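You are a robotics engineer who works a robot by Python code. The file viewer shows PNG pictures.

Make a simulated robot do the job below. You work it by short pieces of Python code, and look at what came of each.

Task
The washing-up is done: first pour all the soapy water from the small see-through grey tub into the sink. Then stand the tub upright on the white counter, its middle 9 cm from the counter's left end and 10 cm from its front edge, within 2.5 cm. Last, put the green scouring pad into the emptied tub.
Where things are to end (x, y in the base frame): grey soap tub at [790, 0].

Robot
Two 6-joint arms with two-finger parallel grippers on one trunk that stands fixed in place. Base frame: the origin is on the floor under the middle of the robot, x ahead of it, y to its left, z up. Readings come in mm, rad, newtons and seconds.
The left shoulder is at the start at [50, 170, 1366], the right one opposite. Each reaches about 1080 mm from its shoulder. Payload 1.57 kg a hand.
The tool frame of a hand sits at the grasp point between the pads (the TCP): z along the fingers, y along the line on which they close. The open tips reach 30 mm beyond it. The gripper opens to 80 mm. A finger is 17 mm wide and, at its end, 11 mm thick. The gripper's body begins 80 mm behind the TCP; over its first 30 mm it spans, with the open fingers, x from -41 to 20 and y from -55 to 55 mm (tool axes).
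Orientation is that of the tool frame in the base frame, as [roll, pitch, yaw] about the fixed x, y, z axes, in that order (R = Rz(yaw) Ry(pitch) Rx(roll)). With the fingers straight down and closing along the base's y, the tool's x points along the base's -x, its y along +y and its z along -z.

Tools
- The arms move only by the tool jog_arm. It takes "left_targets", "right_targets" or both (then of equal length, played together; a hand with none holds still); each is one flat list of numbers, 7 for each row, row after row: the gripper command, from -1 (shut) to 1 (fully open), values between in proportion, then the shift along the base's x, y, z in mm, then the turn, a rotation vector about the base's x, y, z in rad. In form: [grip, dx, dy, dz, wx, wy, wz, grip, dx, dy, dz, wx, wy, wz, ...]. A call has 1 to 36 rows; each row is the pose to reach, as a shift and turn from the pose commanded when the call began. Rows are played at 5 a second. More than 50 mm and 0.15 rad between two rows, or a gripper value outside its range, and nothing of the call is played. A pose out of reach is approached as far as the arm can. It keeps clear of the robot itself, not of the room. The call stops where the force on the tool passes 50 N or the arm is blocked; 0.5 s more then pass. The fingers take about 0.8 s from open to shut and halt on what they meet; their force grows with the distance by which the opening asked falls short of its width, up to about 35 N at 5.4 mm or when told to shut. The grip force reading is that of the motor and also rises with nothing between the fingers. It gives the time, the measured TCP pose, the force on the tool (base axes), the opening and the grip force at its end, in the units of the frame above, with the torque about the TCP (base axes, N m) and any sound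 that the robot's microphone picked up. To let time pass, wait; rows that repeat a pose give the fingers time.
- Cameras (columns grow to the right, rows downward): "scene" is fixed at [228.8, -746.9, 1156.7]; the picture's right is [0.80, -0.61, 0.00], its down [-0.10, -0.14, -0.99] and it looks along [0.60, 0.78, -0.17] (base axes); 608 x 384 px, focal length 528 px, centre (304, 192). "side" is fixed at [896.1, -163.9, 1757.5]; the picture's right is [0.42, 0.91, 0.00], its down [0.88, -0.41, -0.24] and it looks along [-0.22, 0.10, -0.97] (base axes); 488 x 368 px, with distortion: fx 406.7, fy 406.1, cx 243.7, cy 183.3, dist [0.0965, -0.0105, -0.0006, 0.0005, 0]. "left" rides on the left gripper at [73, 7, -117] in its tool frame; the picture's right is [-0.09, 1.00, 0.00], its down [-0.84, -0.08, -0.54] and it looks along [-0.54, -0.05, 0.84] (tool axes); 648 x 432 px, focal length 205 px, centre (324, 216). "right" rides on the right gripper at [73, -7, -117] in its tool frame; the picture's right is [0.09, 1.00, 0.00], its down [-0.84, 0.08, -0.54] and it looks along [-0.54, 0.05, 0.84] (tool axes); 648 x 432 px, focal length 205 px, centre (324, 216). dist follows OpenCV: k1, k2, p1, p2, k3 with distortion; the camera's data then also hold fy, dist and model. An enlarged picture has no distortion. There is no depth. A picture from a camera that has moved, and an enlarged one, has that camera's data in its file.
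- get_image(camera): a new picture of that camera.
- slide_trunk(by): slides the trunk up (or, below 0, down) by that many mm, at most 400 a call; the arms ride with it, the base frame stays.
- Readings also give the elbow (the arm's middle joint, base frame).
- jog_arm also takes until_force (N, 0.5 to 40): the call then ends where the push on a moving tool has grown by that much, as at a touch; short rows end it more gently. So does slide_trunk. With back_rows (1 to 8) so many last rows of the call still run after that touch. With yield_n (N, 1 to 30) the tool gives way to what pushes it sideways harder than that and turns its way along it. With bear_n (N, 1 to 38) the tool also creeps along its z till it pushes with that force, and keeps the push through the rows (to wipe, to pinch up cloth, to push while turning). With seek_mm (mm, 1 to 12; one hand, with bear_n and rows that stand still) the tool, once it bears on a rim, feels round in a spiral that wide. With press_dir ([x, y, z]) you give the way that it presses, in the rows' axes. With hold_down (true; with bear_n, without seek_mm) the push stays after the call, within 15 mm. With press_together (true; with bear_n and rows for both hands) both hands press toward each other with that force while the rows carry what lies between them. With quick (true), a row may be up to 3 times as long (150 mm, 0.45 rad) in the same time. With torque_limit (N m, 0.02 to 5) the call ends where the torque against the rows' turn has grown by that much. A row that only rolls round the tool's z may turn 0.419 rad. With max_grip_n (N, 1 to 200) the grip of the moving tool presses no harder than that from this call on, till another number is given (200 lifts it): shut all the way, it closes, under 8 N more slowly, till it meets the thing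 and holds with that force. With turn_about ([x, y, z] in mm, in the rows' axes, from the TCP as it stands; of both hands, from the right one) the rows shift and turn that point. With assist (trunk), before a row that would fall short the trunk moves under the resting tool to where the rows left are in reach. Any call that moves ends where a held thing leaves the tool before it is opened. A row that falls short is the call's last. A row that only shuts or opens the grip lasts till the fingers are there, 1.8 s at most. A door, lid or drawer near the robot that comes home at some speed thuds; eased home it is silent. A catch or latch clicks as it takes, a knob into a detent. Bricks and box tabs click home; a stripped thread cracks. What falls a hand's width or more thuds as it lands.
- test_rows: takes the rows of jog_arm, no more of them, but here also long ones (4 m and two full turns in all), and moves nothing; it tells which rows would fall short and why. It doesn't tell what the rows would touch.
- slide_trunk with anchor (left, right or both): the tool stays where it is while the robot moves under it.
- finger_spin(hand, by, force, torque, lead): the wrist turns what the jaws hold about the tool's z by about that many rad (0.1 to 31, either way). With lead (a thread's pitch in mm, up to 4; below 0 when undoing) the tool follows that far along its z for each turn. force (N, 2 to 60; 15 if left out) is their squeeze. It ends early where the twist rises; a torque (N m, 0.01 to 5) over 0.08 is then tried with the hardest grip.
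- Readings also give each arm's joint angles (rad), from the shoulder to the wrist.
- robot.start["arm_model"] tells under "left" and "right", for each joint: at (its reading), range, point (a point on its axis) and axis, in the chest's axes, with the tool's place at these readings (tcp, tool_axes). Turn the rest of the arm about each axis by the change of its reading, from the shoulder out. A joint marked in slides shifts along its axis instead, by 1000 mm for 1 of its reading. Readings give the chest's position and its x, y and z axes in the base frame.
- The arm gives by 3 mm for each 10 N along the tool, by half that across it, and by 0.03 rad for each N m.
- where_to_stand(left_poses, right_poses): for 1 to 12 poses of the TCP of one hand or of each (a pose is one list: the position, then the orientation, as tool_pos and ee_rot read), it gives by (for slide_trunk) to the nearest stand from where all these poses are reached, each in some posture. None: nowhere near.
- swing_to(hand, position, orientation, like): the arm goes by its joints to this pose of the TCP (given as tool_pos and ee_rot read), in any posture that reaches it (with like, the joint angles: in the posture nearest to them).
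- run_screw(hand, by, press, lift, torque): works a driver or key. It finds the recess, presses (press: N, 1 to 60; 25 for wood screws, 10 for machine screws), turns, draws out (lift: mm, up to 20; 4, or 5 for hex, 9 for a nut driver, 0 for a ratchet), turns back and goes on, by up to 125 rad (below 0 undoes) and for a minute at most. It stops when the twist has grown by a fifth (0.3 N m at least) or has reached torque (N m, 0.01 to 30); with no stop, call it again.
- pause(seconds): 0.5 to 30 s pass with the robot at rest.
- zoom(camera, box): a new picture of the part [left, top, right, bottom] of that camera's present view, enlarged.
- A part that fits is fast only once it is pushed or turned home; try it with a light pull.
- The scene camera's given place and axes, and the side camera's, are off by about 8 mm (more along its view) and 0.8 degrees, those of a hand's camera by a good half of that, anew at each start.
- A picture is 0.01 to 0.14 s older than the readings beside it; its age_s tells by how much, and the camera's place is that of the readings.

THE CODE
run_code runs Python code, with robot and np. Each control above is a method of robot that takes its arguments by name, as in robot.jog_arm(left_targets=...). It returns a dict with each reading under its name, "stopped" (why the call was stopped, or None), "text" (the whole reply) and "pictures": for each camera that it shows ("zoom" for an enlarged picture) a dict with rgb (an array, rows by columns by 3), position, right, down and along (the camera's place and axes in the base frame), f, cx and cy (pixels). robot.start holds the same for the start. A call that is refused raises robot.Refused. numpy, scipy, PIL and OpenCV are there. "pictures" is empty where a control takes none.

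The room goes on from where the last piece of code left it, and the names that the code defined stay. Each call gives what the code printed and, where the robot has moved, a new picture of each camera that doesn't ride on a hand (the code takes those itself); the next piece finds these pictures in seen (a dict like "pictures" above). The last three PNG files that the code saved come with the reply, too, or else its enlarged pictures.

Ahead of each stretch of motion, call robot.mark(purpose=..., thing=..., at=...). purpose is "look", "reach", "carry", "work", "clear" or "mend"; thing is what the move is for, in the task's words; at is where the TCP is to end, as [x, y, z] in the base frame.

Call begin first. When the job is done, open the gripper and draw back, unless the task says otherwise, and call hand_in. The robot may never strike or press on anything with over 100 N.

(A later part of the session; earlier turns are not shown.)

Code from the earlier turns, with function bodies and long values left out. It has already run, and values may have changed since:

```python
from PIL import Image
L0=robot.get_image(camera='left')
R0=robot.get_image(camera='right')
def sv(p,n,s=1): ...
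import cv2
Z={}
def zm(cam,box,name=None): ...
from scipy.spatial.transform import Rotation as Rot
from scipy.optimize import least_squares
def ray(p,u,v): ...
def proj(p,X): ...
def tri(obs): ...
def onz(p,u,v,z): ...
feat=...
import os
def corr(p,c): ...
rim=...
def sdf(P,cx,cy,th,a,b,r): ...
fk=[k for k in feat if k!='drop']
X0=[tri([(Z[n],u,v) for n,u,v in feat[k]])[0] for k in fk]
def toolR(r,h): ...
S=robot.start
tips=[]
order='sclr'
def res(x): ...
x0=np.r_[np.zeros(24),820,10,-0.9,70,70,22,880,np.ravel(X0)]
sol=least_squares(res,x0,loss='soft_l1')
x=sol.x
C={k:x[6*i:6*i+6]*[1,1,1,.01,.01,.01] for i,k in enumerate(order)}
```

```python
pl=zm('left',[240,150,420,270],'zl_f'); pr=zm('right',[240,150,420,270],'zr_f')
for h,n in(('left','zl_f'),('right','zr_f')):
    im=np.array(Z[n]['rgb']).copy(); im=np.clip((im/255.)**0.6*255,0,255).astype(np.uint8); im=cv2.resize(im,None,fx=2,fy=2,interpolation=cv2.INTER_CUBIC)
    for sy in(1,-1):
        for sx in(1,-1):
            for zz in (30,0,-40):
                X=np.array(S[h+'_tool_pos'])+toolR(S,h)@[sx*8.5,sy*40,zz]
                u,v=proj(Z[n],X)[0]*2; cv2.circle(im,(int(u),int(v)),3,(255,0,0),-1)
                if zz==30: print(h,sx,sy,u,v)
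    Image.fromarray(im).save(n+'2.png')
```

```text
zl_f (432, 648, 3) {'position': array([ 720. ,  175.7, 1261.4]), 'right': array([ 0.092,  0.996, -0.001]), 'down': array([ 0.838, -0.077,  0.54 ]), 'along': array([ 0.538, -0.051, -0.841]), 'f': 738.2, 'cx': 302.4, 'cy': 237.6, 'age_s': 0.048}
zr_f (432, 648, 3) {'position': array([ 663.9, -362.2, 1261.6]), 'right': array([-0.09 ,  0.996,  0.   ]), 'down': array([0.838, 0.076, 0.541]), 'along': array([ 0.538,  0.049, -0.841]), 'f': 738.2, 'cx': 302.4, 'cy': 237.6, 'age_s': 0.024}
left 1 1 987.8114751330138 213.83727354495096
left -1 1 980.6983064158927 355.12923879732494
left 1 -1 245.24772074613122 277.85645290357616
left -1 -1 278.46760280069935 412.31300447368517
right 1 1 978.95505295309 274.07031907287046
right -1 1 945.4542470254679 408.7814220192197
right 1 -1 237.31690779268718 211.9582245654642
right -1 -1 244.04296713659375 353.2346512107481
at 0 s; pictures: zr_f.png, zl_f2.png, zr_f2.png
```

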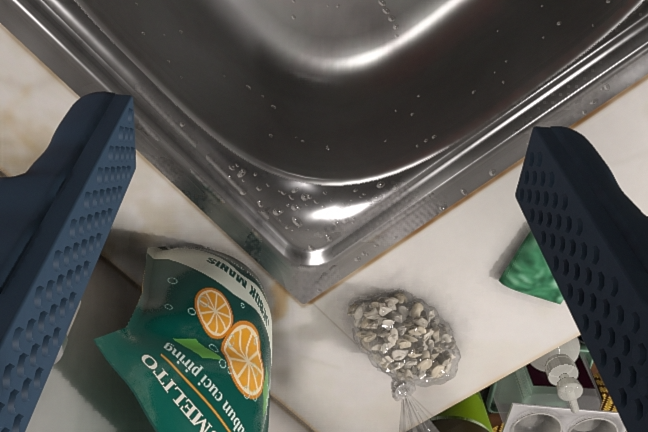

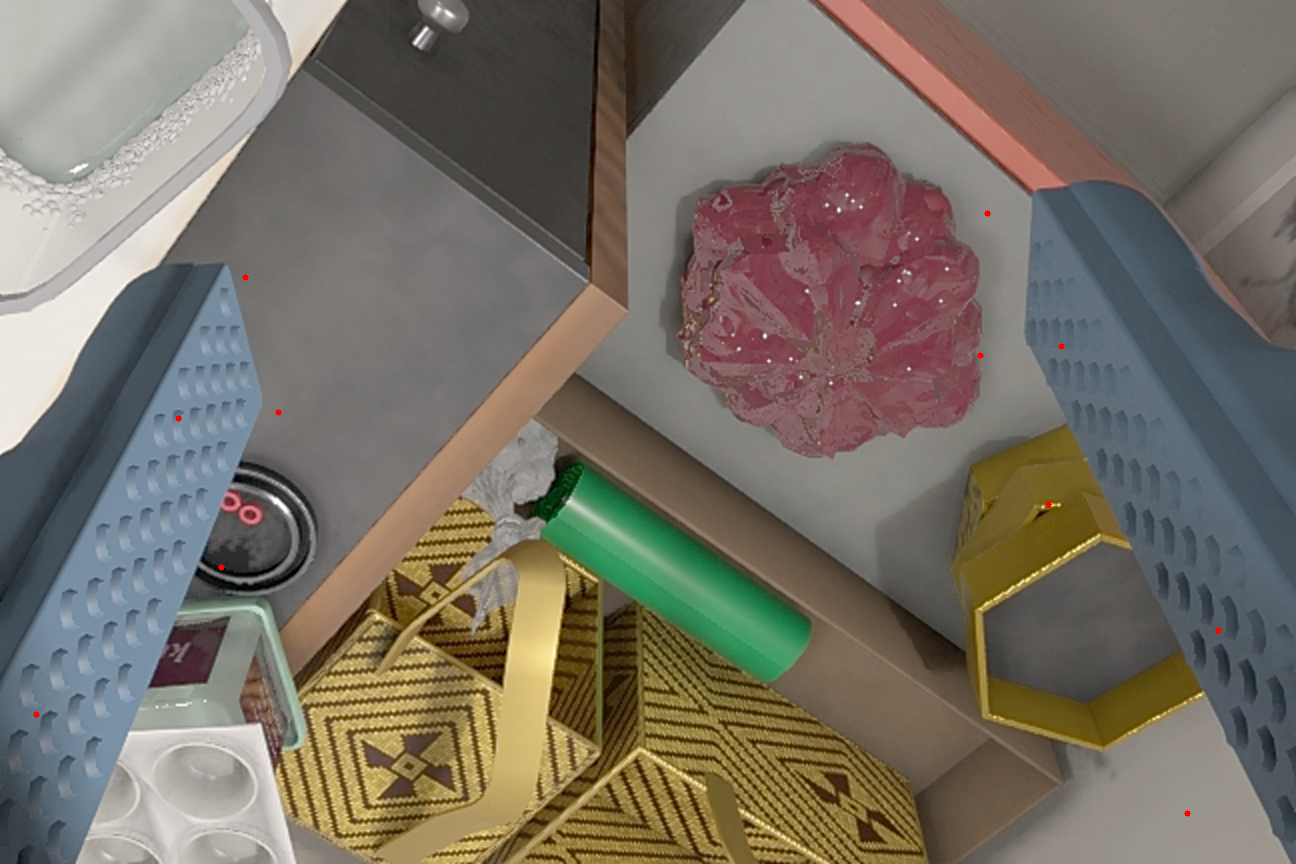

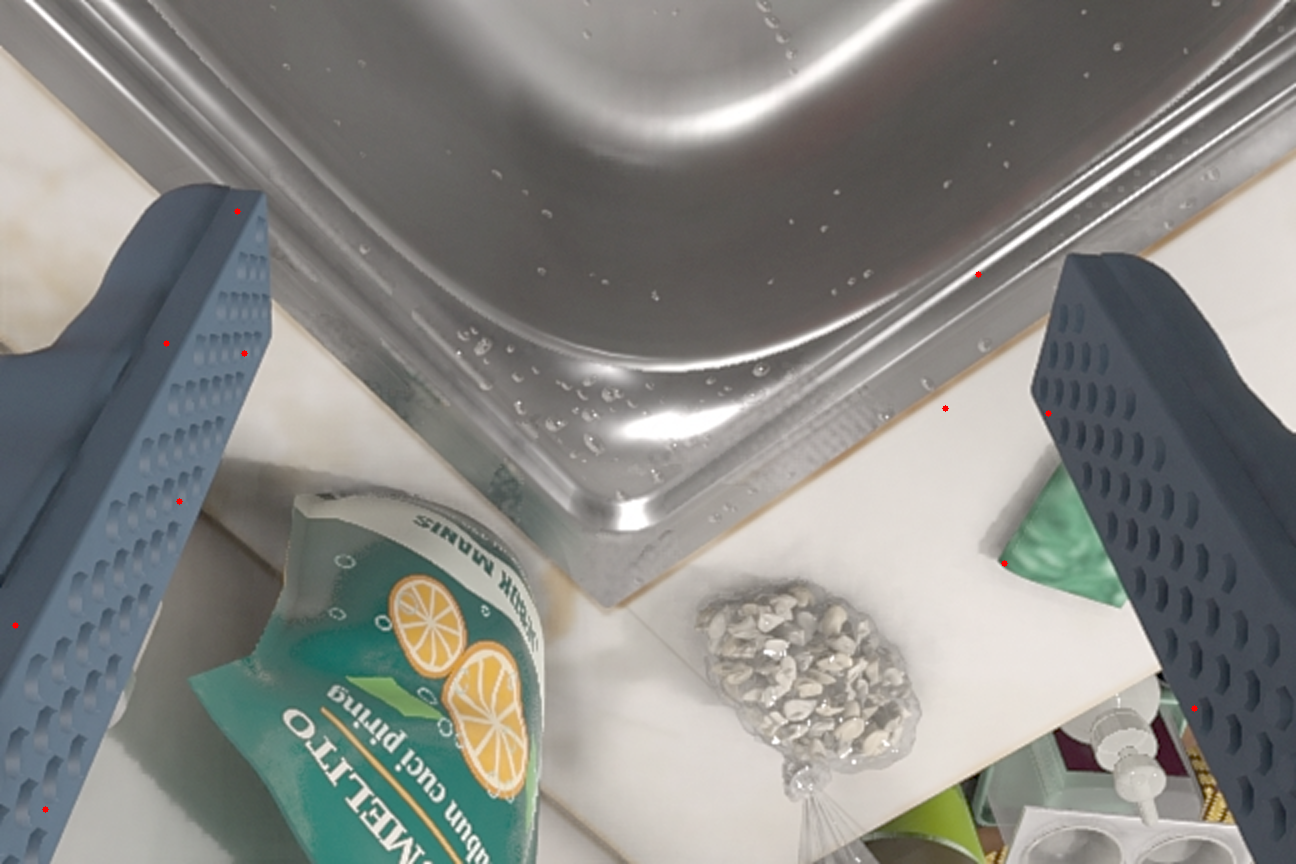

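```python
ft={'l':[((1,1),(1033,192)),((-1,1),(1026,340)),((1,-1),(229,264)),((-1,-1),(262,405))],
    'r':[((1,1),(1067,254)),((-1,1),(1031,392)),((1,-1),(265,192)),((-1,-1),(272,336))]}
feat['sinkBL']=[('zr_f',305,304),('zl_pad',10,309)]
fk=[k for k in feat if k not in('drop',)]
X0=[tri([(Z[n],u,v) for n,u,v in feat[k]])[0] for k in fk]
def res2(x):
    g,w,tz=x[-3:]
    C={k:x[6*i:6*i+6]*[1,1,1,.01,.01,.01] for i,k in enumerate(order)}
    out=[]
    for k in order:
        sp,sr=(6,.009) if k in'sc' else (3.5,.005)
        out+=list(C[k][:3]/sp)+list(C[k][3:]/sr)
    t=x[24:31]
    for n,pts in rim.items():
        q=corr(Z[n],C[n[1]]); P=np.array([onz(q,u,v,t[6]) for u,v in pts])
        out+=list(sdf(P,*t[:6])/(2.5 if n[1]=='c' else 0.8))
    for i,k in enumerate(fk):
        X=x[31+3*i:34+3*i]
        for n,u,v in feat[k]:
            out+=list((proj(corr(Z[n],C[n[1]]),X)[0]-[u,v])/(1.5 if k!='sinkBL' else 4))
    for n,X,uv in tips: out+=list((proj(corr(Z[n],C['c']),X)[0]-uv)/4)
    for k,h in(('l','left'),('r','right')):
        for (sx,sy),uv in ft[k]:
            X=np.array(S[h+'_tool_pos'])+toolR(S,h)@[sx*w,sy*g,tz]
            out+=list((proj(corr(Z['z'+k+'_f'],C[k]),X)[0]*2-uv)/3)
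    out+=[(g-40.5)/1.2,(w-8.5)/.3,(tz-30)/1]
    return np.array(out)
x0=np.r_[np.zeros(24),820,0,-0.98,65,62,22,866,np.ravel(X0),40,8.5,30]
sol=least_squares(res2,x0,loss='soft_l1')
x=sol.x; C={k:x[6*i:6*i+6]*[1,1,1,.01,.01,.01] for i,k in enumerate(order)}
print(C); print('tub',x[24:31]); print({k:x[31+3*i:34+3*i] for i,k in enumerate(fk)}); print(x[-3:]); print(np.round(res2(x),1))
```

```text
{'s': array([ 0.532, -1.597,  2.629, -0.004,  0.001,  0.003]), 'c': array([ 0.434, -5.59 , -4.721,  0.001,  0.011, -0.009]), 'l': array([ 4.468, -1.403, -5.613, -0.001,  0.001, -0.004]), 'r': array([ 4.806, -4.245, -5.256, -0.005, -0.002, -0.01 ])}
tub [822.491  -1.975  -0.99   64.903  61.594  21.317 865.566]
{'corner': array([781.589, 138.746, 799.817]), 'sinkFL': array([718.945, -35.444, 801.222]), 'padA': array([ 931.555, -125.396,  810.419]), 'padB': array([ 998.294, -145.124,  810.588]), 'bub': array([801.501,  53.567, 857.672]), 'sinkBL': array([1023.694, -337.832,  799.772])}
[41.469  8.365 30.009]
[ 0.1 -0.3  0.4 -0.4  0.2  0.3  0.1 -0.9 -0.8  0.1  1.2 -1.   1.3 -0.4
 -1.6 -0.2  0.1 -0.7  1.4 -1.2 -1.5 -0.9 -0.5 -2.  -0.3 -0.5  0.4  0.5
 -0.3  0.6  0.4 -0.2 -1.3  0.8 -0.1 -0.6 -0.5  0.7  0.2  0.2  0.1 -0.8
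 -0.7  0.9  0.2  0.2 -0.1 -0.6  0.3  0.4 -0.7  0.   0.2  0.3 -0.1  0.3
 -0.1  0.2 -0.2  0.3  0.  -0.4 -0.2  0.7 -0.3 -0.2 -0.9 -0.3  0.2  0.3
 -0.5  0.1 -0.4  0.7  0.1 -0.4 -0.4 -0.6  0.2  0.6 -0.2 -0.1  0.6  1.1
 -1.   0.4 -0.4 -0.   0.3  0.3  2.4 -0.3  0.5  0.  -0.6 -0.5  0.7 -0.9
 -0.2  0.1  0.3 -0.5 -0.4  0.1  0.  -0.1 -0.   0.1  0.2  0.3  0.3  0.3
  0.1  0.1 -0.   0.3  0.3  0.2 -0.4 -0.2 -0.4  0.4  0.5 -0.4  0.3 -0.3
 -0.4  0.2 -0.  -0.3 -0.   0.4  0.8 -0.4  0. ]
at 0 s; pictures: none, as the robot has not moved
```

```python
for dz in(-20,-40,-60,-100,-280,30,60):
    r=robot.test_rows(left_targets=[1,0,0,dz,0,0,0]); print(dz,r['text'])
print(r.keys())
r=robot.test_rows(left_targets=[1,0,0,0,0.5,0,0, 1,0,0,0,1.0,0,0]); print(r['text'])
print(robot.where_to_stand(left_poses=[[790,50,870,np.pi,0,np.pi]])['text'])
SC=corr(S['pictures']['scene'],C['c']); SD=corr(S['pictures']['side'],C['s']); LC=corr(L0['pictures']['left'],C['l']); RC=corr(R0['pictures']['right'],C['r'])
print('drain',tri([(SD,391/2.5,645/2.5),(LC,254/2,220/2),(RC,653/2,222/2)]))
print('spout',tri([(SD,135/2.5,768/2.5),(SC,1068/2,238/2)]))
```

```text
-20 left hand would fall short: row 1 (row 1: the arm can't take that pose from this posture; short by 20.0 mm and 0.0 rad; no clear posture reaches the last pose from here; with assist the robot looks for a place from which the rows are in reach)
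-40 left hand would fall short: row 1 (row 1: the arm can't take that pose from this posture; short by 40.0 mm and 0.0 rad; no clear posture reaches the last pose from here; with assist the robot looks for a place from which the rows are in reach)
-60 left hand would fall short: row 1 (row 1: the arm can't take that pose from this posture; short by 60.0 mm and 0.0 rad; no clear posture reaches the last pose from here; with assist the robot looks for a place from which the rows are in reach)
-100 left hand would fall short: row 1 (row 1: the arm can't take that pose from this posture; short by 100.0 mm and 0.0 rad; the last pose is in reach with the trunk moved by -100.0 mm; with assist the robot looks for a place from which the rows are in reach)
-280 left hand would fall short: row 1 (row 1: the arm can't take that pose from this posture; short by 280.0 mm and 0.0 rad; no clear posture reaches the last pose from here; with assist the robot looks for a place from which the rows are in reach)
30 left hand would fall short: row 1 (row 1: the arm can't take that pose from this posture; short by 30.0 mm and 0.0 rad; no clear posture reaches the last pose from here; it does with the tool turned by [-0.524, 0.0, 0.0] rad about the base axes; with assist the robot looks for a place from which the rows are in reach)
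60 left hand would fall short: row 1 (row 1: the arm can't take that pose from this posture; short by 60.0 mm and 0.0 rad; no clear posture reaches the last pose from here; with assist the robot looks for a place from which the rows are in reach)
dict_keys(['stopped', 'text', 'left hand would fall short', 'pictures'])
left hand would fall short: row 1, 2 (row 1: the arm can't take that pose from this posture; short by 2.0 mm and 0.367 rad; the last pose is in reach with the trunk moved by -100.0 mm; with assist the robot looks for a place from which the rows are in reach)
by: None
drain (array([ 731.157, -355.993,  641.215]), [2.9, 1.2, 2.0])
spout (array([ 806.089, -433.432, 1124.758]), [1.8, 1.8])
at 0 s; pictures: scene, side
```

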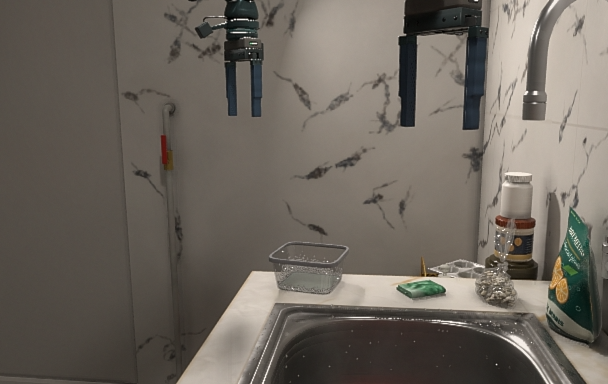

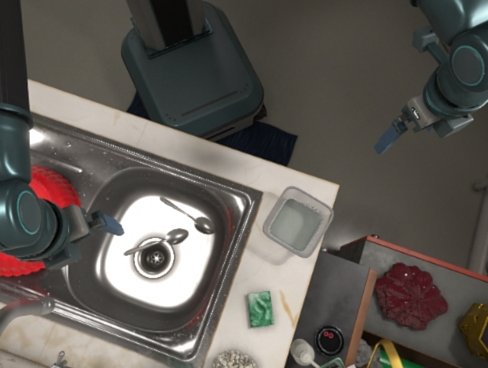

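```python
np.set_printoptions(precision=1,suppress=True)
ZC={n:corr(p,C[n[1]]) for n,p in Z.items()}
tc=np.array([822.5,-2.0]); th=-0.99
a=np.array([np.cos(th),np.sin(th),0]); b=np.array([-np.sin(th),np.cos(th),0]); up=np.array([0,0,1.])
def tubc(X): d=X-np.r_[tc,800]; return np.array([d@a,d@b,d[2]])
for uv in[(166,290),(185,303),(260,313),(370,319),(392,313),(438,255)]: print('base c',tubc(onz(ZC['zc_tub'],*uv,801)))
for uv in[(640,214),(450,293),(300,360),(255,410),(275,540)]: print('base r',tubc(onz(ZC['zr_tub'],uv[0]/2,uv[1]/2,801)))
for uv in[(610,175),(740,290),(835,405)]: print('base l',tubc(onz(ZC['zl_tub'],uv[0]/2,uv[1]/2,801)))
for zz in(806,810,814):
    print('water',zz,[tubc(onz(ZC['zl_tub'],u/2,v/2,zz))[:2] for u,v in[(490,285),(520,520),(740,535)]],[tubc(onz(ZC['zs_tub'],u/2,v/2,zz))[:2] for u,v in[(320,380),(380,585),(590,500),(530,305)]])
print('inner rim',[tubc(onz(ZC['zs_tub'],u/2,v/2,865.6))[:2] for u,v in[(310,330),(350,578)]],[tubc(onz(ZC['zl_tub'],u/2,v/2,865.6))[:2] for u,v in[(650,262),(740,357)]])
print('bowl rim',[onz(SD,u/2.5,v/2.5,797)[:2] for u,v in[(340,415),(480,440),(560,490),(580,560),(545,700),(490,800),(400,828),(250,790),(180,740),(165,670),(215,520),(270,440)]])
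for zz in(850,900): print('red',zz,[onz(SD,u/2.5,v/2.5,zz)[:2] for u,v in[(90,415),(160,450),(200,510),(110,670),(30,690)]],[onz(RC,u/2,v/2,zz)[:2] for u,v in[(563,10),(540,80),(500,128),(430,148),(330,115),(230,30)]])
print('pad',[onz(ZC['zs_pad'],u,v,z) for u,v,z in[(158,114,807),(176,270,807),(287,254,805),(268,98,805)]])
print('pad',[onz(ZC['zl_pad'],u,v,z) for u,v,z in[(217,104,806),(236,235,806),(350,243,805),(345,118,802)]])
p=zm('scene',[262,238,302,298],'zc_lip'); sv(p,'zc_lip.png',2)
p=zm('side',[0,0,488,368],'zs_all'); sv(p,'zs_all.png',2)
```

```text
base c [-52.  -35.2   1. ]
base c [-38.3 -47.4   1. ]
base c [ -3.5 -48.8   1. ]
base c [ 43.1 -41.3   1. ]
base c [ 50.1 -31.8   1. ]
base c [50.1 44.1  1. ]
base r [-44.9 -45.6   1. ]
base r [ -0.2 -47.1   1. ]
base r [ 36.9 -46.9   1. ]
base r [ 49.9 -38.3   1. ]
base r [52.2  3.8  1. ]
base l [-45.4 -45.9   1. ]
base l [-51.1  -3.    1. ]
base l [-49.   36.9   1. ]
water 806 [array([  1.9, -48.4]), array([50.7, -0.2]), array([ 1.1, 45.7])] [array([  4.6, -45.9]), array([50.4,  3. ]), array([-7.3, 45.7]), array([-51.5,  -1.2])]
water 810 [array([  0.1, -47.8]), array([48.5, -0.1]), array([-0.7, 45.5])] [array([  5.3, -45.9]), array([50.9,  2.9]), array([-6.5, 45.4]), array([-50.6,  -1.4])]
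water 814 [array([ -1.7, -47.3]), array([46.3,  0. ]), array([-2.5, 45.2])] [array([  6. , -45.8]), array([51.4,  2.7]), array([-5.8, 45.1]), array([-49.6,  -1.5])]
inner rim [array([  3.9, -55. ]), array([61.2, -7.4])] [array([-60. , -18.7]), array([-60.4,  10.3])]
bowl rim [array([ 527.6, -289.2]), array([ 608.6, -175.2]), array([ 687.4, -124.8]), array([ 757.6, -135.6]), array([ 861.4, -218.1]), array([ 919.1, -297.3]), array([ 906.3, -377.9]), array([ 819.6, -485.3]), array([ 752.6, -526.7]), array([ 688.4, -519.4]), array([ 575.5, -433.3]), array([ 523. , -359.4])]
red 850 [array([ 453.8, -486. ]), array([ 511.2, -440.9]), array([ 578.9, -427.4]), array([ 679.9, -541.2]), array([ 667.2, -605. ])] [array([ 580.4, -436. ]), array([ 620. , -454.6]), array([ 652.2, -488.3]), array([ 670.1, -546.9]), array([ 654.6, -621.3]), array([ 610. , -677.1])]
red 900 [array([ 478.1, -468.4]), array([ 532.4, -425.7]), array([ 596.4, -413. ]), array([ 691.8, -520.5]), array([ 679.8, -580.9])] [array([ 591.2, -427.4]), array([ 626. , -443.8]), array([ 654.2, -473.3]), array([ 669.9, -524.7]), array([ 656.3, -589.9]), array([ 617.2, -638.9])]
pad [array([ 917.1, -171.1,  807. ]), array([ 984.2, -193.2,  807. ]), array([ 999.9, -143.2,  805. ]), array([ 932.6, -120.5,  805. ])]
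pad [array([ 917.7, -173.7,  806. ]), array([ 986.9, -196.2,  806. ]), array([ 997.3, -143.3,  805. ]), array([ 932. , -121.3,  802. ])]
zc_lip (384, 608, 3) {'position': array([ 228.8, -746.9, 1156.7]), 'right': array([ 0.8, -0.6,  0. ]), 'down': array([-0.1, -0.1, -1. ]), 'along': array([ 0.6,  0.8, -0.2]), 'f': 3376.1, 'cx': 444.8, 'cy': -294.4, 'age_s': 0.05}
zs_all (372, 488, 3) {'position': array([ 896.1, -163.9, 1757.5]), 'right': array([0.4, 0.9, 0. ]), 'down': array([ 0.9, -0.4, -0.2]), 'along': array([-0.2,  0.1, -1. ]), 'f': 418.7, 'cx': 243.8, 'cy': 185.2, 'age_s': 0.044}
at 0 s; pictures: zc_lip.png, zs_all.png
```

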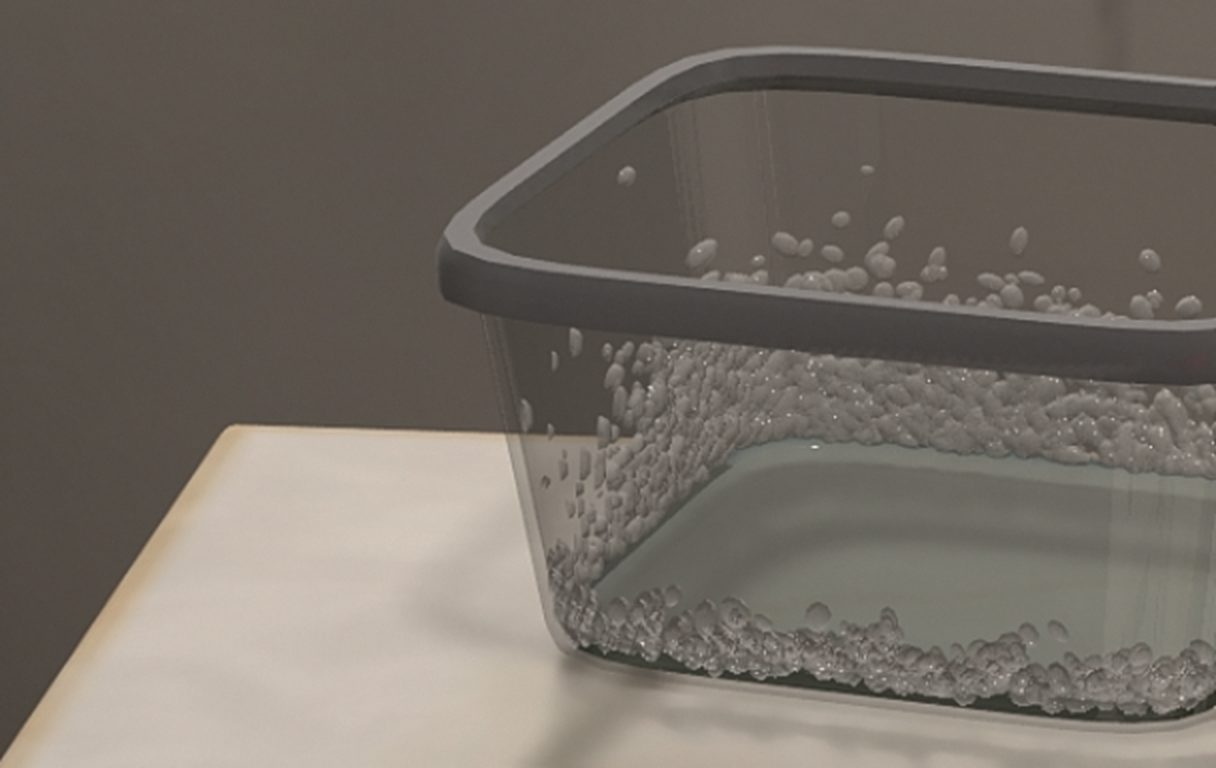

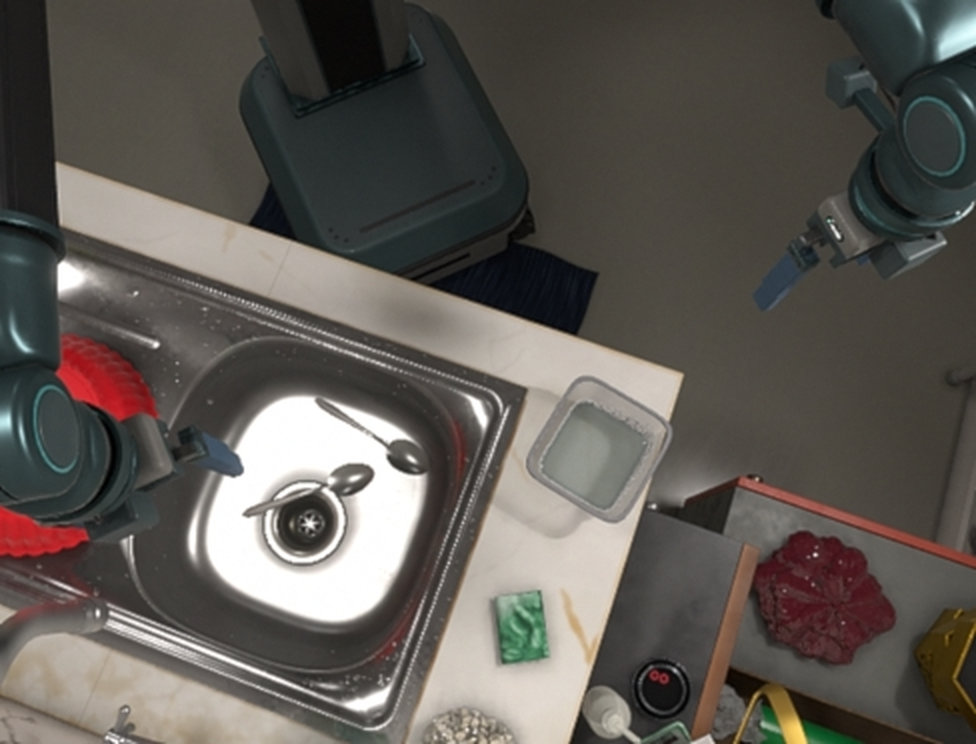

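```python
AM=S['arm_model']
def rv(v): return Rot.from_rotvec(v).as_matrix()
def fk_(h,q):
    m=AM[h]; R=np.eye(3); t=np.zeros(3)
    for i in range(7):
        ax=np.array(m['axis'][i]); d=q[i]-m['at'][i]
        if np.linalg.norm(ax)<.5: continue
        ax=ax/np.linalg.norm(ax)
        if m['slides'][i]: t=t+R@ax*d*1000
        else:
            Ri=rv(ax*d); pt=np.array(m['point'][i]); t=t+R@(pt-Ri@pt); R=R@Ri
    T=np.array(m['tool_axes']).T
    return R@np.array(m['tcp'])+t, R@Rot.from_matrix(T).as_matrix()
def ik_(h,p,R,q0):
    def mk(v): return np.array([v[0],0,v[1]/2,v[1]/2,v[2],v[3],v[4]])
    def f(v):
        P,Q=fk_(h,mk(v)); return np.r_[(P[:2]+[4,0]-p[:2])/200,Rot.from_matrix(Q@R.T).as_rotvec()]
    s=least_squares(f,[q0[0],q0[2]+q0[3],q0[4],q0[5],q0[6]]); return mk(s.x)
def Rtool(psi,gam,roll):
    # fingers point toward azimuth psi, gam from straight down, camera underneath at roll 0
    z=np.array([np.sin(gam)*np.cos(psi),np.sin(gam)*np.sin(psi),-np.cos(gam)])
    y=np.array([-np.sin(psi),np.cos(psi),0]); x=np.cross(y,z)
    return np.stack([x,y,z],1)@rv([0,0,roll])
D=np.pi/180
al=52*D; tap=8.4*D
def grasp(side):
    wup=up*np.cos(tap)+side*a*np.sin(tap)
    z=np.sin(al)*b-np.cos(al)*wup
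    n=side*a*np.cos(tap)-up*np.sin(tap)
    y=n if n@(-a)>0 else -n
    Rg=np.stack([np.cross(y,z),y,z],1)
    pg=np.r_[tc,852]+side*61.2*a+4*b
    return pg,Rg
def params(R):
    z=R[:,2]; psi=np.arctan2(z[1],z[0]); gam=np.arccos(-z[2]); M=Rtool(psi,gam,0).T@R
    return np.array([psi,gam,np.arctan2(M[1,0],M[0,0])])
def outline(A,B,r,z,n=5):
    o=[]
    for k,(sa,sb) in enumerate([(1,1),(-1,1),(-1,-1),(1,-1)]):
        for t in np.linspace(0,np.pi/2,n)+k*np.pi/2: o.append([sa*(A-r)+r*np.cos(t),sb*(B-r)+r*np.sin(t),z])
    return np.array(o)
Rt0=np.stack([a,b,up],1); pt0=np.r_[tc,800]
rimP=outline(65.5,62,21,66); inP=outline(60,56,16,66); basP=outline(51.5,47.5,15,0)
q0=np.array(S['right_joint angles'])
for side in(-1,1):
    pg,Rg=grasp(side); pa=params(Rg); q=ik_('right',pg,Rg,q0)
    print('side',side,pg,pa/D,'q',np.round(q[[0,4,5,6]]/D),round(q[2]*2,3))
    Tr=Rg.T@Rt0; Tp=Rg.T@(pt0-pg)
    zw=852+40-220*Rg[2,2]
    for s in np.linspace(0,1,8):
        psi=pa[0]+(10*D-pa[0])*1; gam=pa[1]+(72*D-pa[1])*min(1,s*1.3); roll=pa[2]-side*s*135*D
        R=Rtool(psi,gam,roll); p=np.array([700,-300,zw+220*R[2,2]]); q=ik_('right',p,R,q)
        Rt=R@Tr; pt=p+R@Tp; rim_=inP@Rt.T+pt; bs=basP@Rt.T+pt
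        print('  tilt',round(np.arccos(Rt[2,2])/D),'tcpz',round(p[2]),'lip',rim_[rim_[:,2].argmin()],'g',-Rt[2]*10,'minbase',round(bs[:,2].min()),'q',np.round(q[[0,4,5,6]]/D),round(q[2]*2,3))
```

```text
side -1 [792.3  51.4 852. ] [ 26.8  52.5 -10.6] q [-14.  16. -39. -31.] 0.202
  tilt 0 tcpz 892 lip [ 769. -406.  906.] g [ -0.  -0. -10.] minbase 840 q [ 19.  32. -46. -52.] 0.103
  tilt 16 tcpz 903 lip [ 661.1 -422.9  881.3] g [ 2.7 -0.7 -9.6] minbase 821 q [ 19.  36. -44. -36.] 0.096
  tilt 33 tcpz 915 lip [ 647.2 -404.3  859. ] g [ 5.3 -0.7 -8.4] minbase 808 q [ 20.  40. -41. -20.] 0.089
  tilt 49 tcpz 927 lip [ 633.5 -373.3  843.5] g [ 7.6 -0.2 -6.5] minbase 807 q [ 20.  45. -39.  -5.] 0.083
  tilt 66 tcpz 940 lip [ 699.2 -367.3  832. ] g [ 9.1  0.8 -4. ] minbase 814 q [ 20.  50. -37.  10.] 0.078
  tilt 83 tcpz 953 lip [ 699.6 -332.3  829.2] g [ 9.7  2.2 -1.2] minbase 831 q [ 21.  55. -36.  25.] 0.074
  tilt 98 tcpz 958 lip [ 694.3 -291.6  830.5] g [9.1 4.  1.4] minbase 850 q [ 21.  57. -35.  43.] 0.073
  tilt 110 tcpz 958 lip [ 695.  -255.9  839.5] g [7.4 5.7 3.5] minbase 873 q [ 21.  57. -35.  62.] 0.073
side 1 [859.4 -51.  852. ] [39.8 52.5 10.6] q [ -1.  39. -52. -43.] 0.274
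  tilt 0 tcpz 892 lip [ 735.9 -296.6  906. ] g [  0.  -0. -10.] minbase 840 q [ 19.  32. -46. -31.] 0.103
  tilt 16 tcpz 903 lip [ 621.4 -197.8  881.3] g [-2.7 -0.7 -9.6] minbase 821 q [ 19.  36. -44. -54.] 0.096
  tilt 33 tcpz 915 lip [ 614.7 -220.   859. ] g [-5.3 -0.7 -8.4] minbase 808 q [ 20.  40. -41. -76.] 0.089
  tilt 49 tcpz 927 lip [ 612.5 -253.8  843.5] g [-7.6 -0.2 -6.5] minbase 807 q [ 20.  45. -39. -99.] 0.083
  tilt 66 tcpz 940 lip [ 676.2 -237.1  832. ] g [-9.1  0.8 -4. ] minbase 814 q [  20.   50.  -37. -123.] 0.078
  tilt 83 tcpz 953 lip [ 688.6 -269.7  829.2] g [-9.7  2.2 -1.2] minbase 831 q [  21.   55.  -36. -146.] 0.074
  tilt 98 tcpz 958 lip [ 697.5 -309.8  830.5] g [-9.1  4.   1.4] minbase 850 q [  21.   57.  -35. -167.] 0.073
  tilt 110 tcpz 958 lip [ 710.4 -343.1  839.5] g [-7.4  5.7  3.5] minbase 873 q [  21.   57.  -35. -187.] 0.073
at 0 s; pictures: none, as the robot has not moved
```

```python
from scipy.spatial.transform import Slerp
def pose(r,h): return np.array(r[h+'_tool_pos'],float),toolR(r,h)
def ss(t): t=np.clip(t,0,1); return t*t*(3-2*t)
def rows_from(p0,R0_,poses,grips):
    out=[]
    for (p,R),g in zip(poses,grips):
        dz=220*(R[2,2]-R0_[2,2])
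        out+=[float(g),float(p[0]-p0[0]),float(p[1]-p0[1]),float(dz)]+[float(v) for v in Rot.from_matrix(R@R0_.T).as_rotvec()]
    return out
def steps(rows):
    A=np.vstack([np.zeros(7),np.reshape(rows,(-1,7))])
    dp=np.linalg.norm(np.diff(A[:,1:4],axis=0),axis=1); Rr=Rot.from_rotvec(A[:,4:]); dr=(Rr[1:]*Rr[:-1].inv()).magnitude()
    return len(dp),round(dp.max(),1),round(dr.max(),3)
def line(p0,R0_,p1,R1,n):
    sl=Slerp([0,1],Rot.from_matrix([R0_,R1])); return [(p0+(p1-p0)*ss(t),sl(ss(t)).as_matrix()) for t in np.arange(1,n+1)/n]
def gw(w): return 2*w/80-1
def show(r,h='right'):
    print(r['stopped'],'|',{k:r[k] for k in r if k.startswith(h) or k in('time','chest position')})
pg,Rg=grasp(-1)
pR,RR=pose(S,'right'); pL,RL=pose(S,'left')
n=14
rr=rows_from(pR,RR,line(pR,RR,pg,Rg,n),[1+(gw(48)-1)*ss(t) for t in np.arange(1,n+1)/n])
rl=rows_from(pL,RL,line(pL,RL,np.array([560,240,pL[2]]),RL,n),[1]*n)
print(steps(rr),steps(rl))
print(robot.test_rows(left_targets=rl,right_targets=rr)['text'])
```

```text
(14, np.float64(44.9), np.float64(0.118)) (14, np.float64(25.9), np.float64(0.0))
every row is in reach
at 0 s; pictures: scene, side
```

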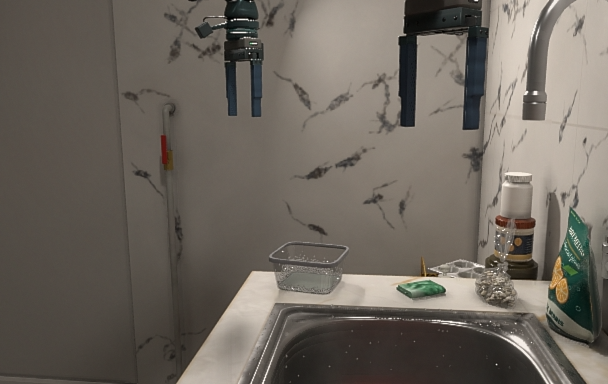

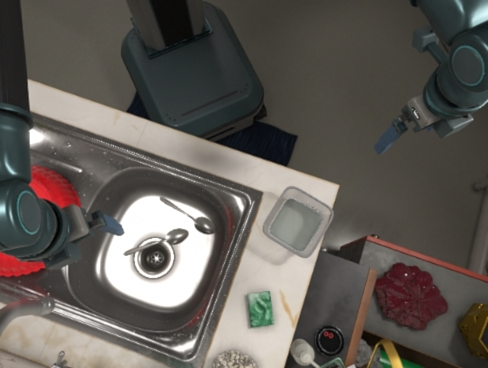

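```python
robot.mark(purpose='reach',thing='grey soap tub',at=[float(v) for v in pg])
r=robot.jog_arm(left_targets=rl,right_targets=rr); show(r); show(r,'left')
p,R=pose(r,'right'); print(p-pg,Rot.from_matrix(R@Rg.T).as_rotvec()/D)
print(r['text'])
```

```text
None | {'time': 4.6, 'right_tool_pos': [791.4, 50.2, 1231.6], 'right_ee_rot': [-2.91, 0.895, -2.381], 'right_wrist_force': [-1.2, -0.5, 0.1], 'right_moment': [0.07, -0.01, 0.0], 'right_gripper_width': 47.7, 'right_finger_force': 0.0, 'right_joint angles': [-0.239, 0.0, 0.084, 0.115, 0.286, -0.686, -0.546], 'right_elbow': [537.2, -51.2, 1366.9], "right joints allow a turn about the tool's z of": [3.491, -2.443], 'chest position': [2.1, 0.2, 1365.0]}
None | {'time': 4.6, 'left_tool_pos': [560.4, 240.2, 1145.1], 'left_ee_rot': [-3.141, -0.002, -3.141], 'left_wrist_force': [0.5, -1.1, -0.2], 'left_moment': [0.01, -0.01, 0.02], 'left_gripper_width': 79.9, 'left_finger_force': 0.1, 'left_joint angles': [0.136, 0.0, 0.037, 0.077, 0.0, -1.571, -0.136], 'left_elbow': [458.1, 225.9, 1366.1], "left joints allow a turn about the tool's z of": [2.793, -3.142], 'chest position': [2.1, 0.2, 1365.0]}
[ -0.9  -1.2 379.6] [ 0.1  0.1 -0.1]
time: 4.6
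left_tool_pos: [560.4, 240.2, 1145.1]
left_ee_rot: [-3.141, -0.002, -3.141]
left_wrist_force: [0.5, -1.1, -0.2]
left_moment: [0.01, -0.01, 0.02]
left_gripper_width: 79.9
left_finger_force: 0.1
left_joint angles: [0.136, 0.0, 0.037, 0.077, 0.0, -1.571, -0.136]
left_elbow: [458.1, 225.9, 1366.1]
right_tool_pos: [791.4, 50.2, 1231.6]
right_ee_rot: [-2.91, 0.895, -2.381]
right_wrist_force: [-1.2, -0.5, 0.1]
right_moment: [0.07, -0.01, 0.0]
right_gripper_width: 47.7
right_finger_force: 0.0
right_joint angles: [-0.239, 0.0, 0.084, 0.115, 0.286, -0.686, -0.546]
right_elbow: [537.2, -51.2, 1366.9]
left joints allow a turn about the tool's z of: [2.793, -3.142]
right joints allow a turn about the tool's z of: [3.491, -2.443]
trunk travel left (down, up): [-871.0, 99.0]
chest position: [2.1, 0.2, 1365.0]
chest axes: [[1.0, 0.0, -0.0012], [0.0, 1.0, -0.0003], [0.0012, 0.0003, 1.0]]
at 5 s; pictures: scene, side
```

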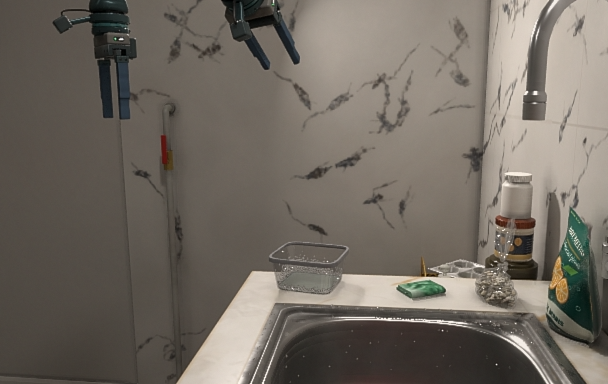

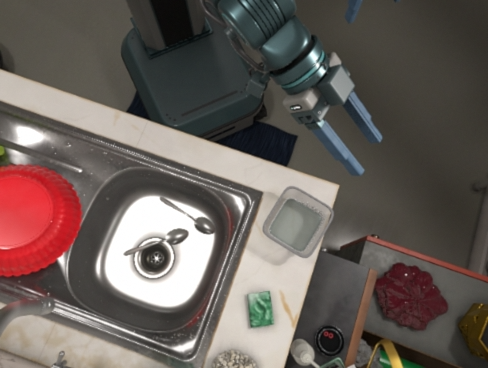

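```python
r=robot.slide_trunk(by=-325); show(r)
def hand_corr(p,r,h='right'):
    # carry the start correction of the hand camera along with the tool
    k=h[0]; R0_=toolR(S,h); R1=toolR(r,h); M=R1@R0_.T
    return corr(p,np.r_[M@C[k][:3],M@C[k][3:]])
def overlay(p,sets,name,s=2):
    im=cv2.resize(np.array(p['rgb']).astype(np.uint8),None,fx=s,fy=s,interpolation=cv2.INTER_CUBIC)
    for P,col in sets:
        for u,v in (proj(p,P)+.5)*s-.5:
            if abs(u)<5000 and abs(v)<5000: cv2.circle(im,(int(round(u)),int(round(v))),2,col,-1)
    Image.fromarray(im).save(name)
def fingers(r,h='right'):
    p,R=pose(r,h); g=r[h+'_gripper_width']/2+1.5
    return np.array([p+R@[sx*8.4,sy*g,30] for sx in(1,-1) for sy in(1,-1)])
tubW=np.vstack([rimP,basP])@Rt0.T+pt0
g=robot.get_image(camera='right'); H=hand_corr(g['pictures']['right'],r)
overlay(H,[(tubW,(255,0,0)),(fingers(r),(0,255,0))],'h.png')
p=corr(robot.zoom(camera='scene',box=[170,130,380,320])['pictures']['zoom'],C['c']); overlay(p,[(tubW,(255,0,0)),(fingers(r),(0,255,0))],'c.png')
p=corr(robot.zoom(camera='side',box=[220,140,360,270])['pictures']['zoom'],C['s']); overlay(p,[(tubW,(255,0,0)),(fingers(r),(0,255,0))],'s.png')
```

```text
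None | {'time': 8.8, 'right_tool_pos': [790.1, 50.4, 905.7], 'right_ee_rot': [-2.904, 0.894, -2.376], 'right_wrist_force': [1.0, 0.1, 0.0], 'right_moment': [-0.01, 0.01, 0.0], 'right_gripper_width': 47.7, 'right_finger_force': 0.0, 'right_joint angles': [-0.239, 0.0, 0.084, 0.115, 0.283, -0.684, -0.546], 'right_elbow': [535.1, -50.1, 1040.8], 'chest position': [1.1, 0.8, 1040.1]}
at 9 s; pictures: scene, side, h.png, c.png, s.png
```

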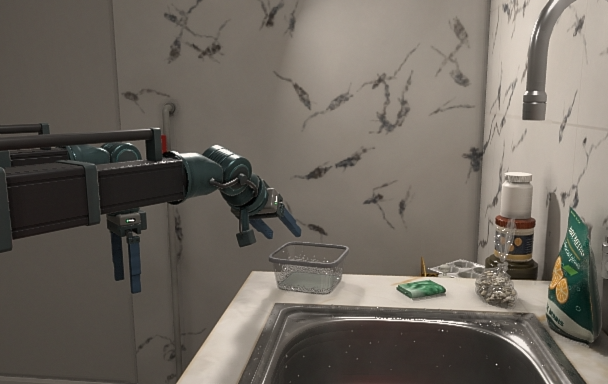

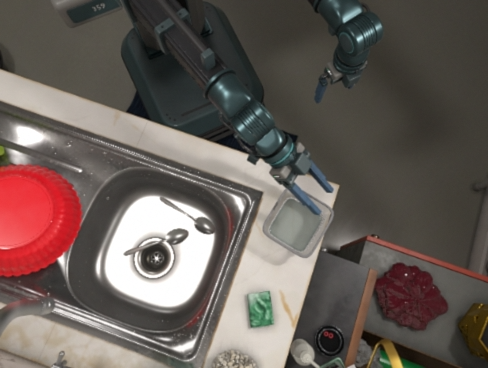

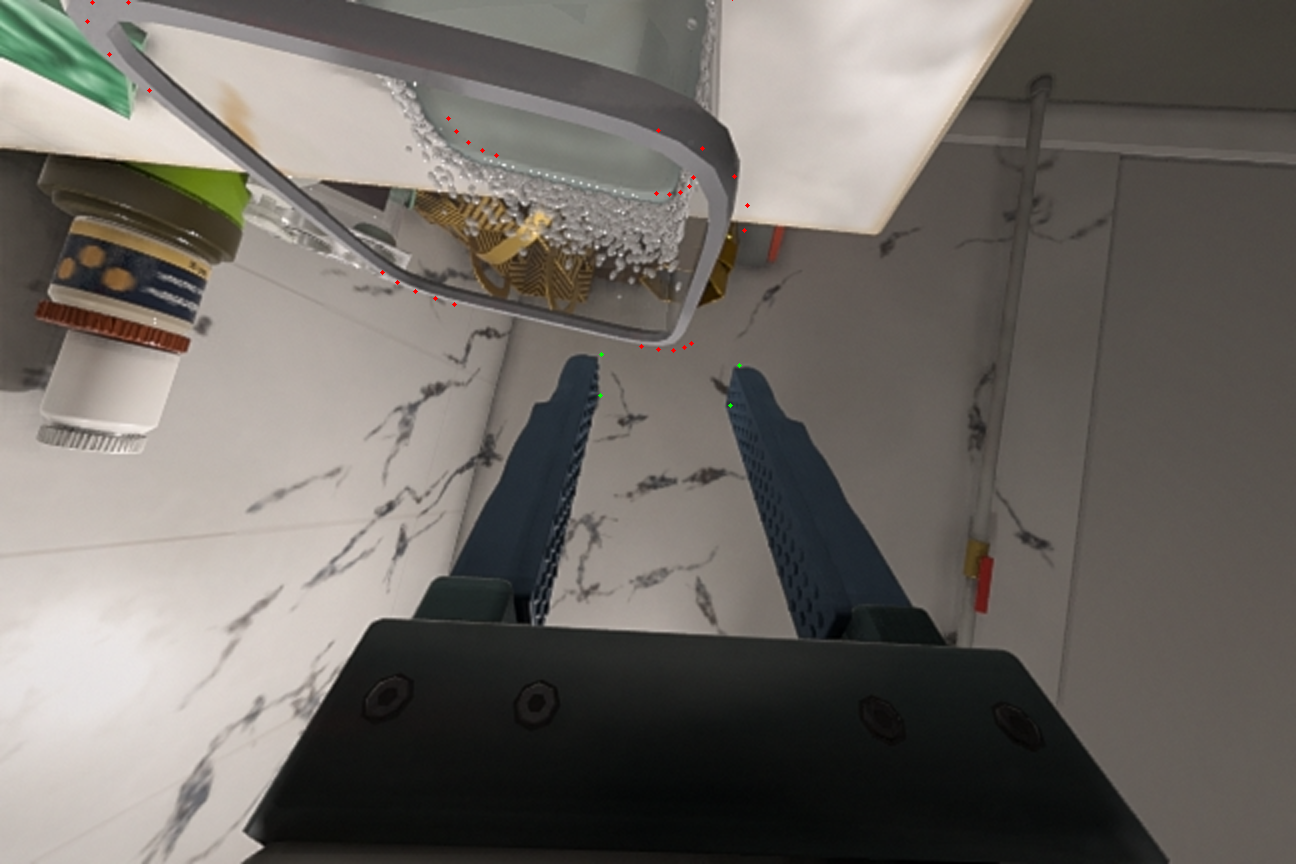

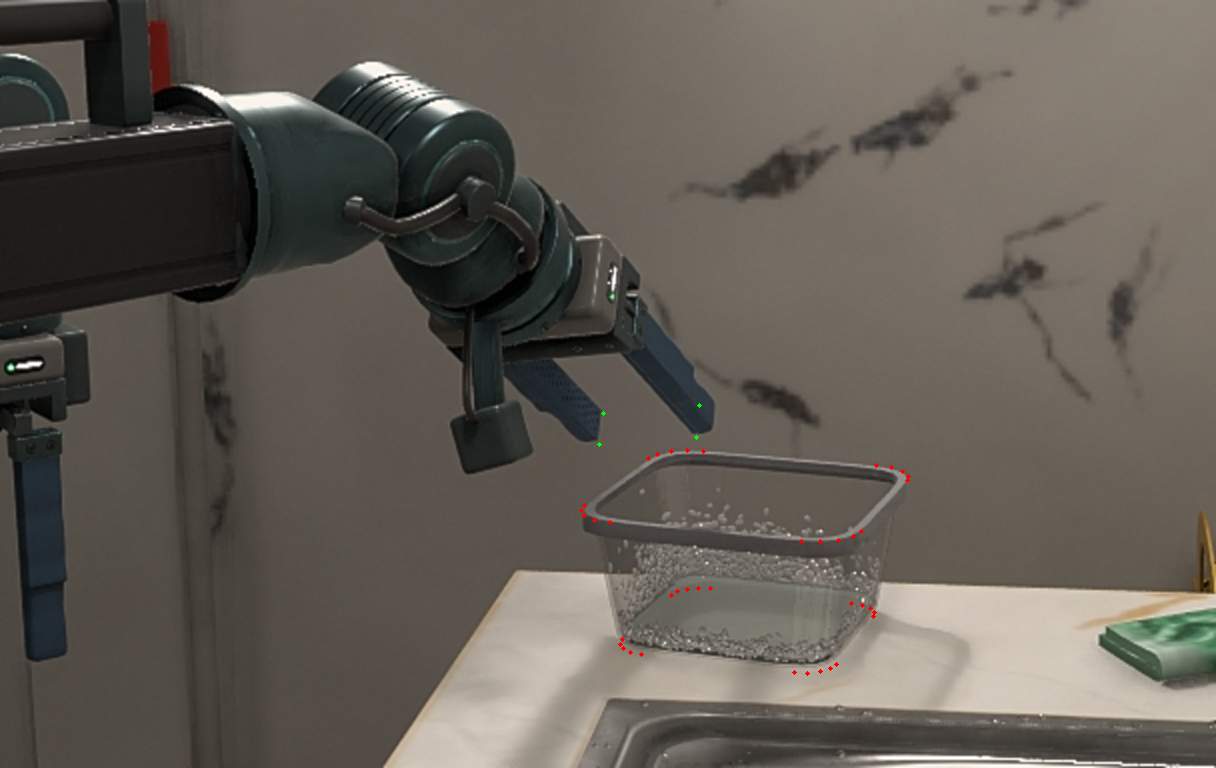

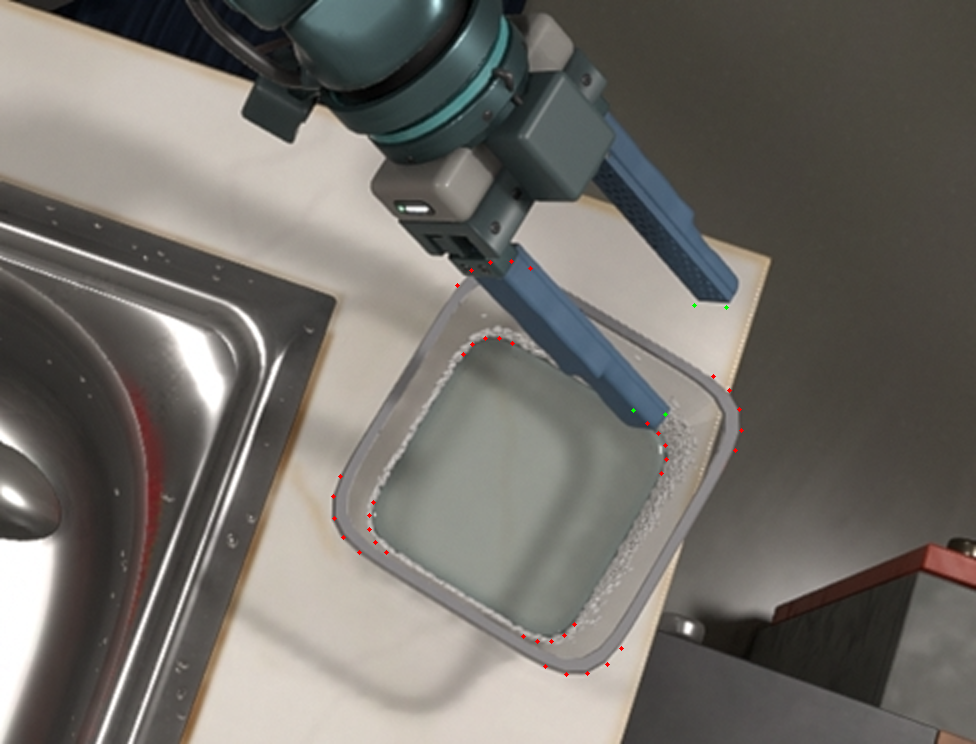

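```python
r=robot.slide_trunk(by=-54); show(r)
if r['stopped'] is None and np.linalg.norm(r['right_wrist_force'])<5:
    r=robot.jog_arm(right_targets=[gw(20),0,0,0,0,0,0, -1,0,0,0,0,0,0]); show(r)
def looks(r,sets,boxc=[170,130,380,320],boxs=[220,140,360,270]):
    g=robot.get_image(camera='right'); H=hand_corr(g['pictures']['right'],r); overlay(H,sets,'h.png')
    pc=corr(robot.zoom(camera='scene',box=boxc)['pictures']['zoom'],C['c']); overlay(pc,sets,'c.png')
    ps=corr(robot.zoom(camera='side',box=boxs)['pictures']['zoom'],C['s']); overlay(ps,sets,'s.png')
    return H,pc,ps
V1=looks(r,[(tubW,(255,0,0))]); rG=r
```

```text
None | {'time': 10.1, 'right_tool_pos': [790.0, 50.5, 853.5], 'right_ee_rot': [-2.904, 0.894, -2.376], 'right_wrist_force': [0.1, 0.5, -0.6], 'right_moment': [0.02, 0.01, -0.02], 'right_gripper_width': 47.7, 'right_finger_force': 0.1, 'right_joint angles': [-0.239, 0.0, 0.084, 0.115, 0.283, -0.684, -0.546], 'right_elbow': [534.5, -53.1, 988.6], 'chest position': [0.2, 0.5, 986.4]}
None | {'time': 11.2, 'right_tool_pos': [790.5, 50.7, 853.4], 'right_ee_rot': [-2.904, 0.893, -2.376], 'right_wrist_force': [1.1, -0.2, 3.6], 'right_mean force': [0.26, -0.09, 0.76], 'right_moment': [-0.01, 0.02, 0.01], 'right_gripper_width': 4.2, 'right_finger_force': 35.1, 'right_joint angles': [-0.241, 0.0, 0.084, 0.115, 0.281, -0.684, -0.546], 'right_elbow': [535.3, -50.9, 989.7], "right joints allow a turn about the tool's z of": [3.491, -2.443], 'chest position': [0.0, 0.5, 986.4]}
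at 11 s; pictures: scene, side, h.png, c.png, s.png
```

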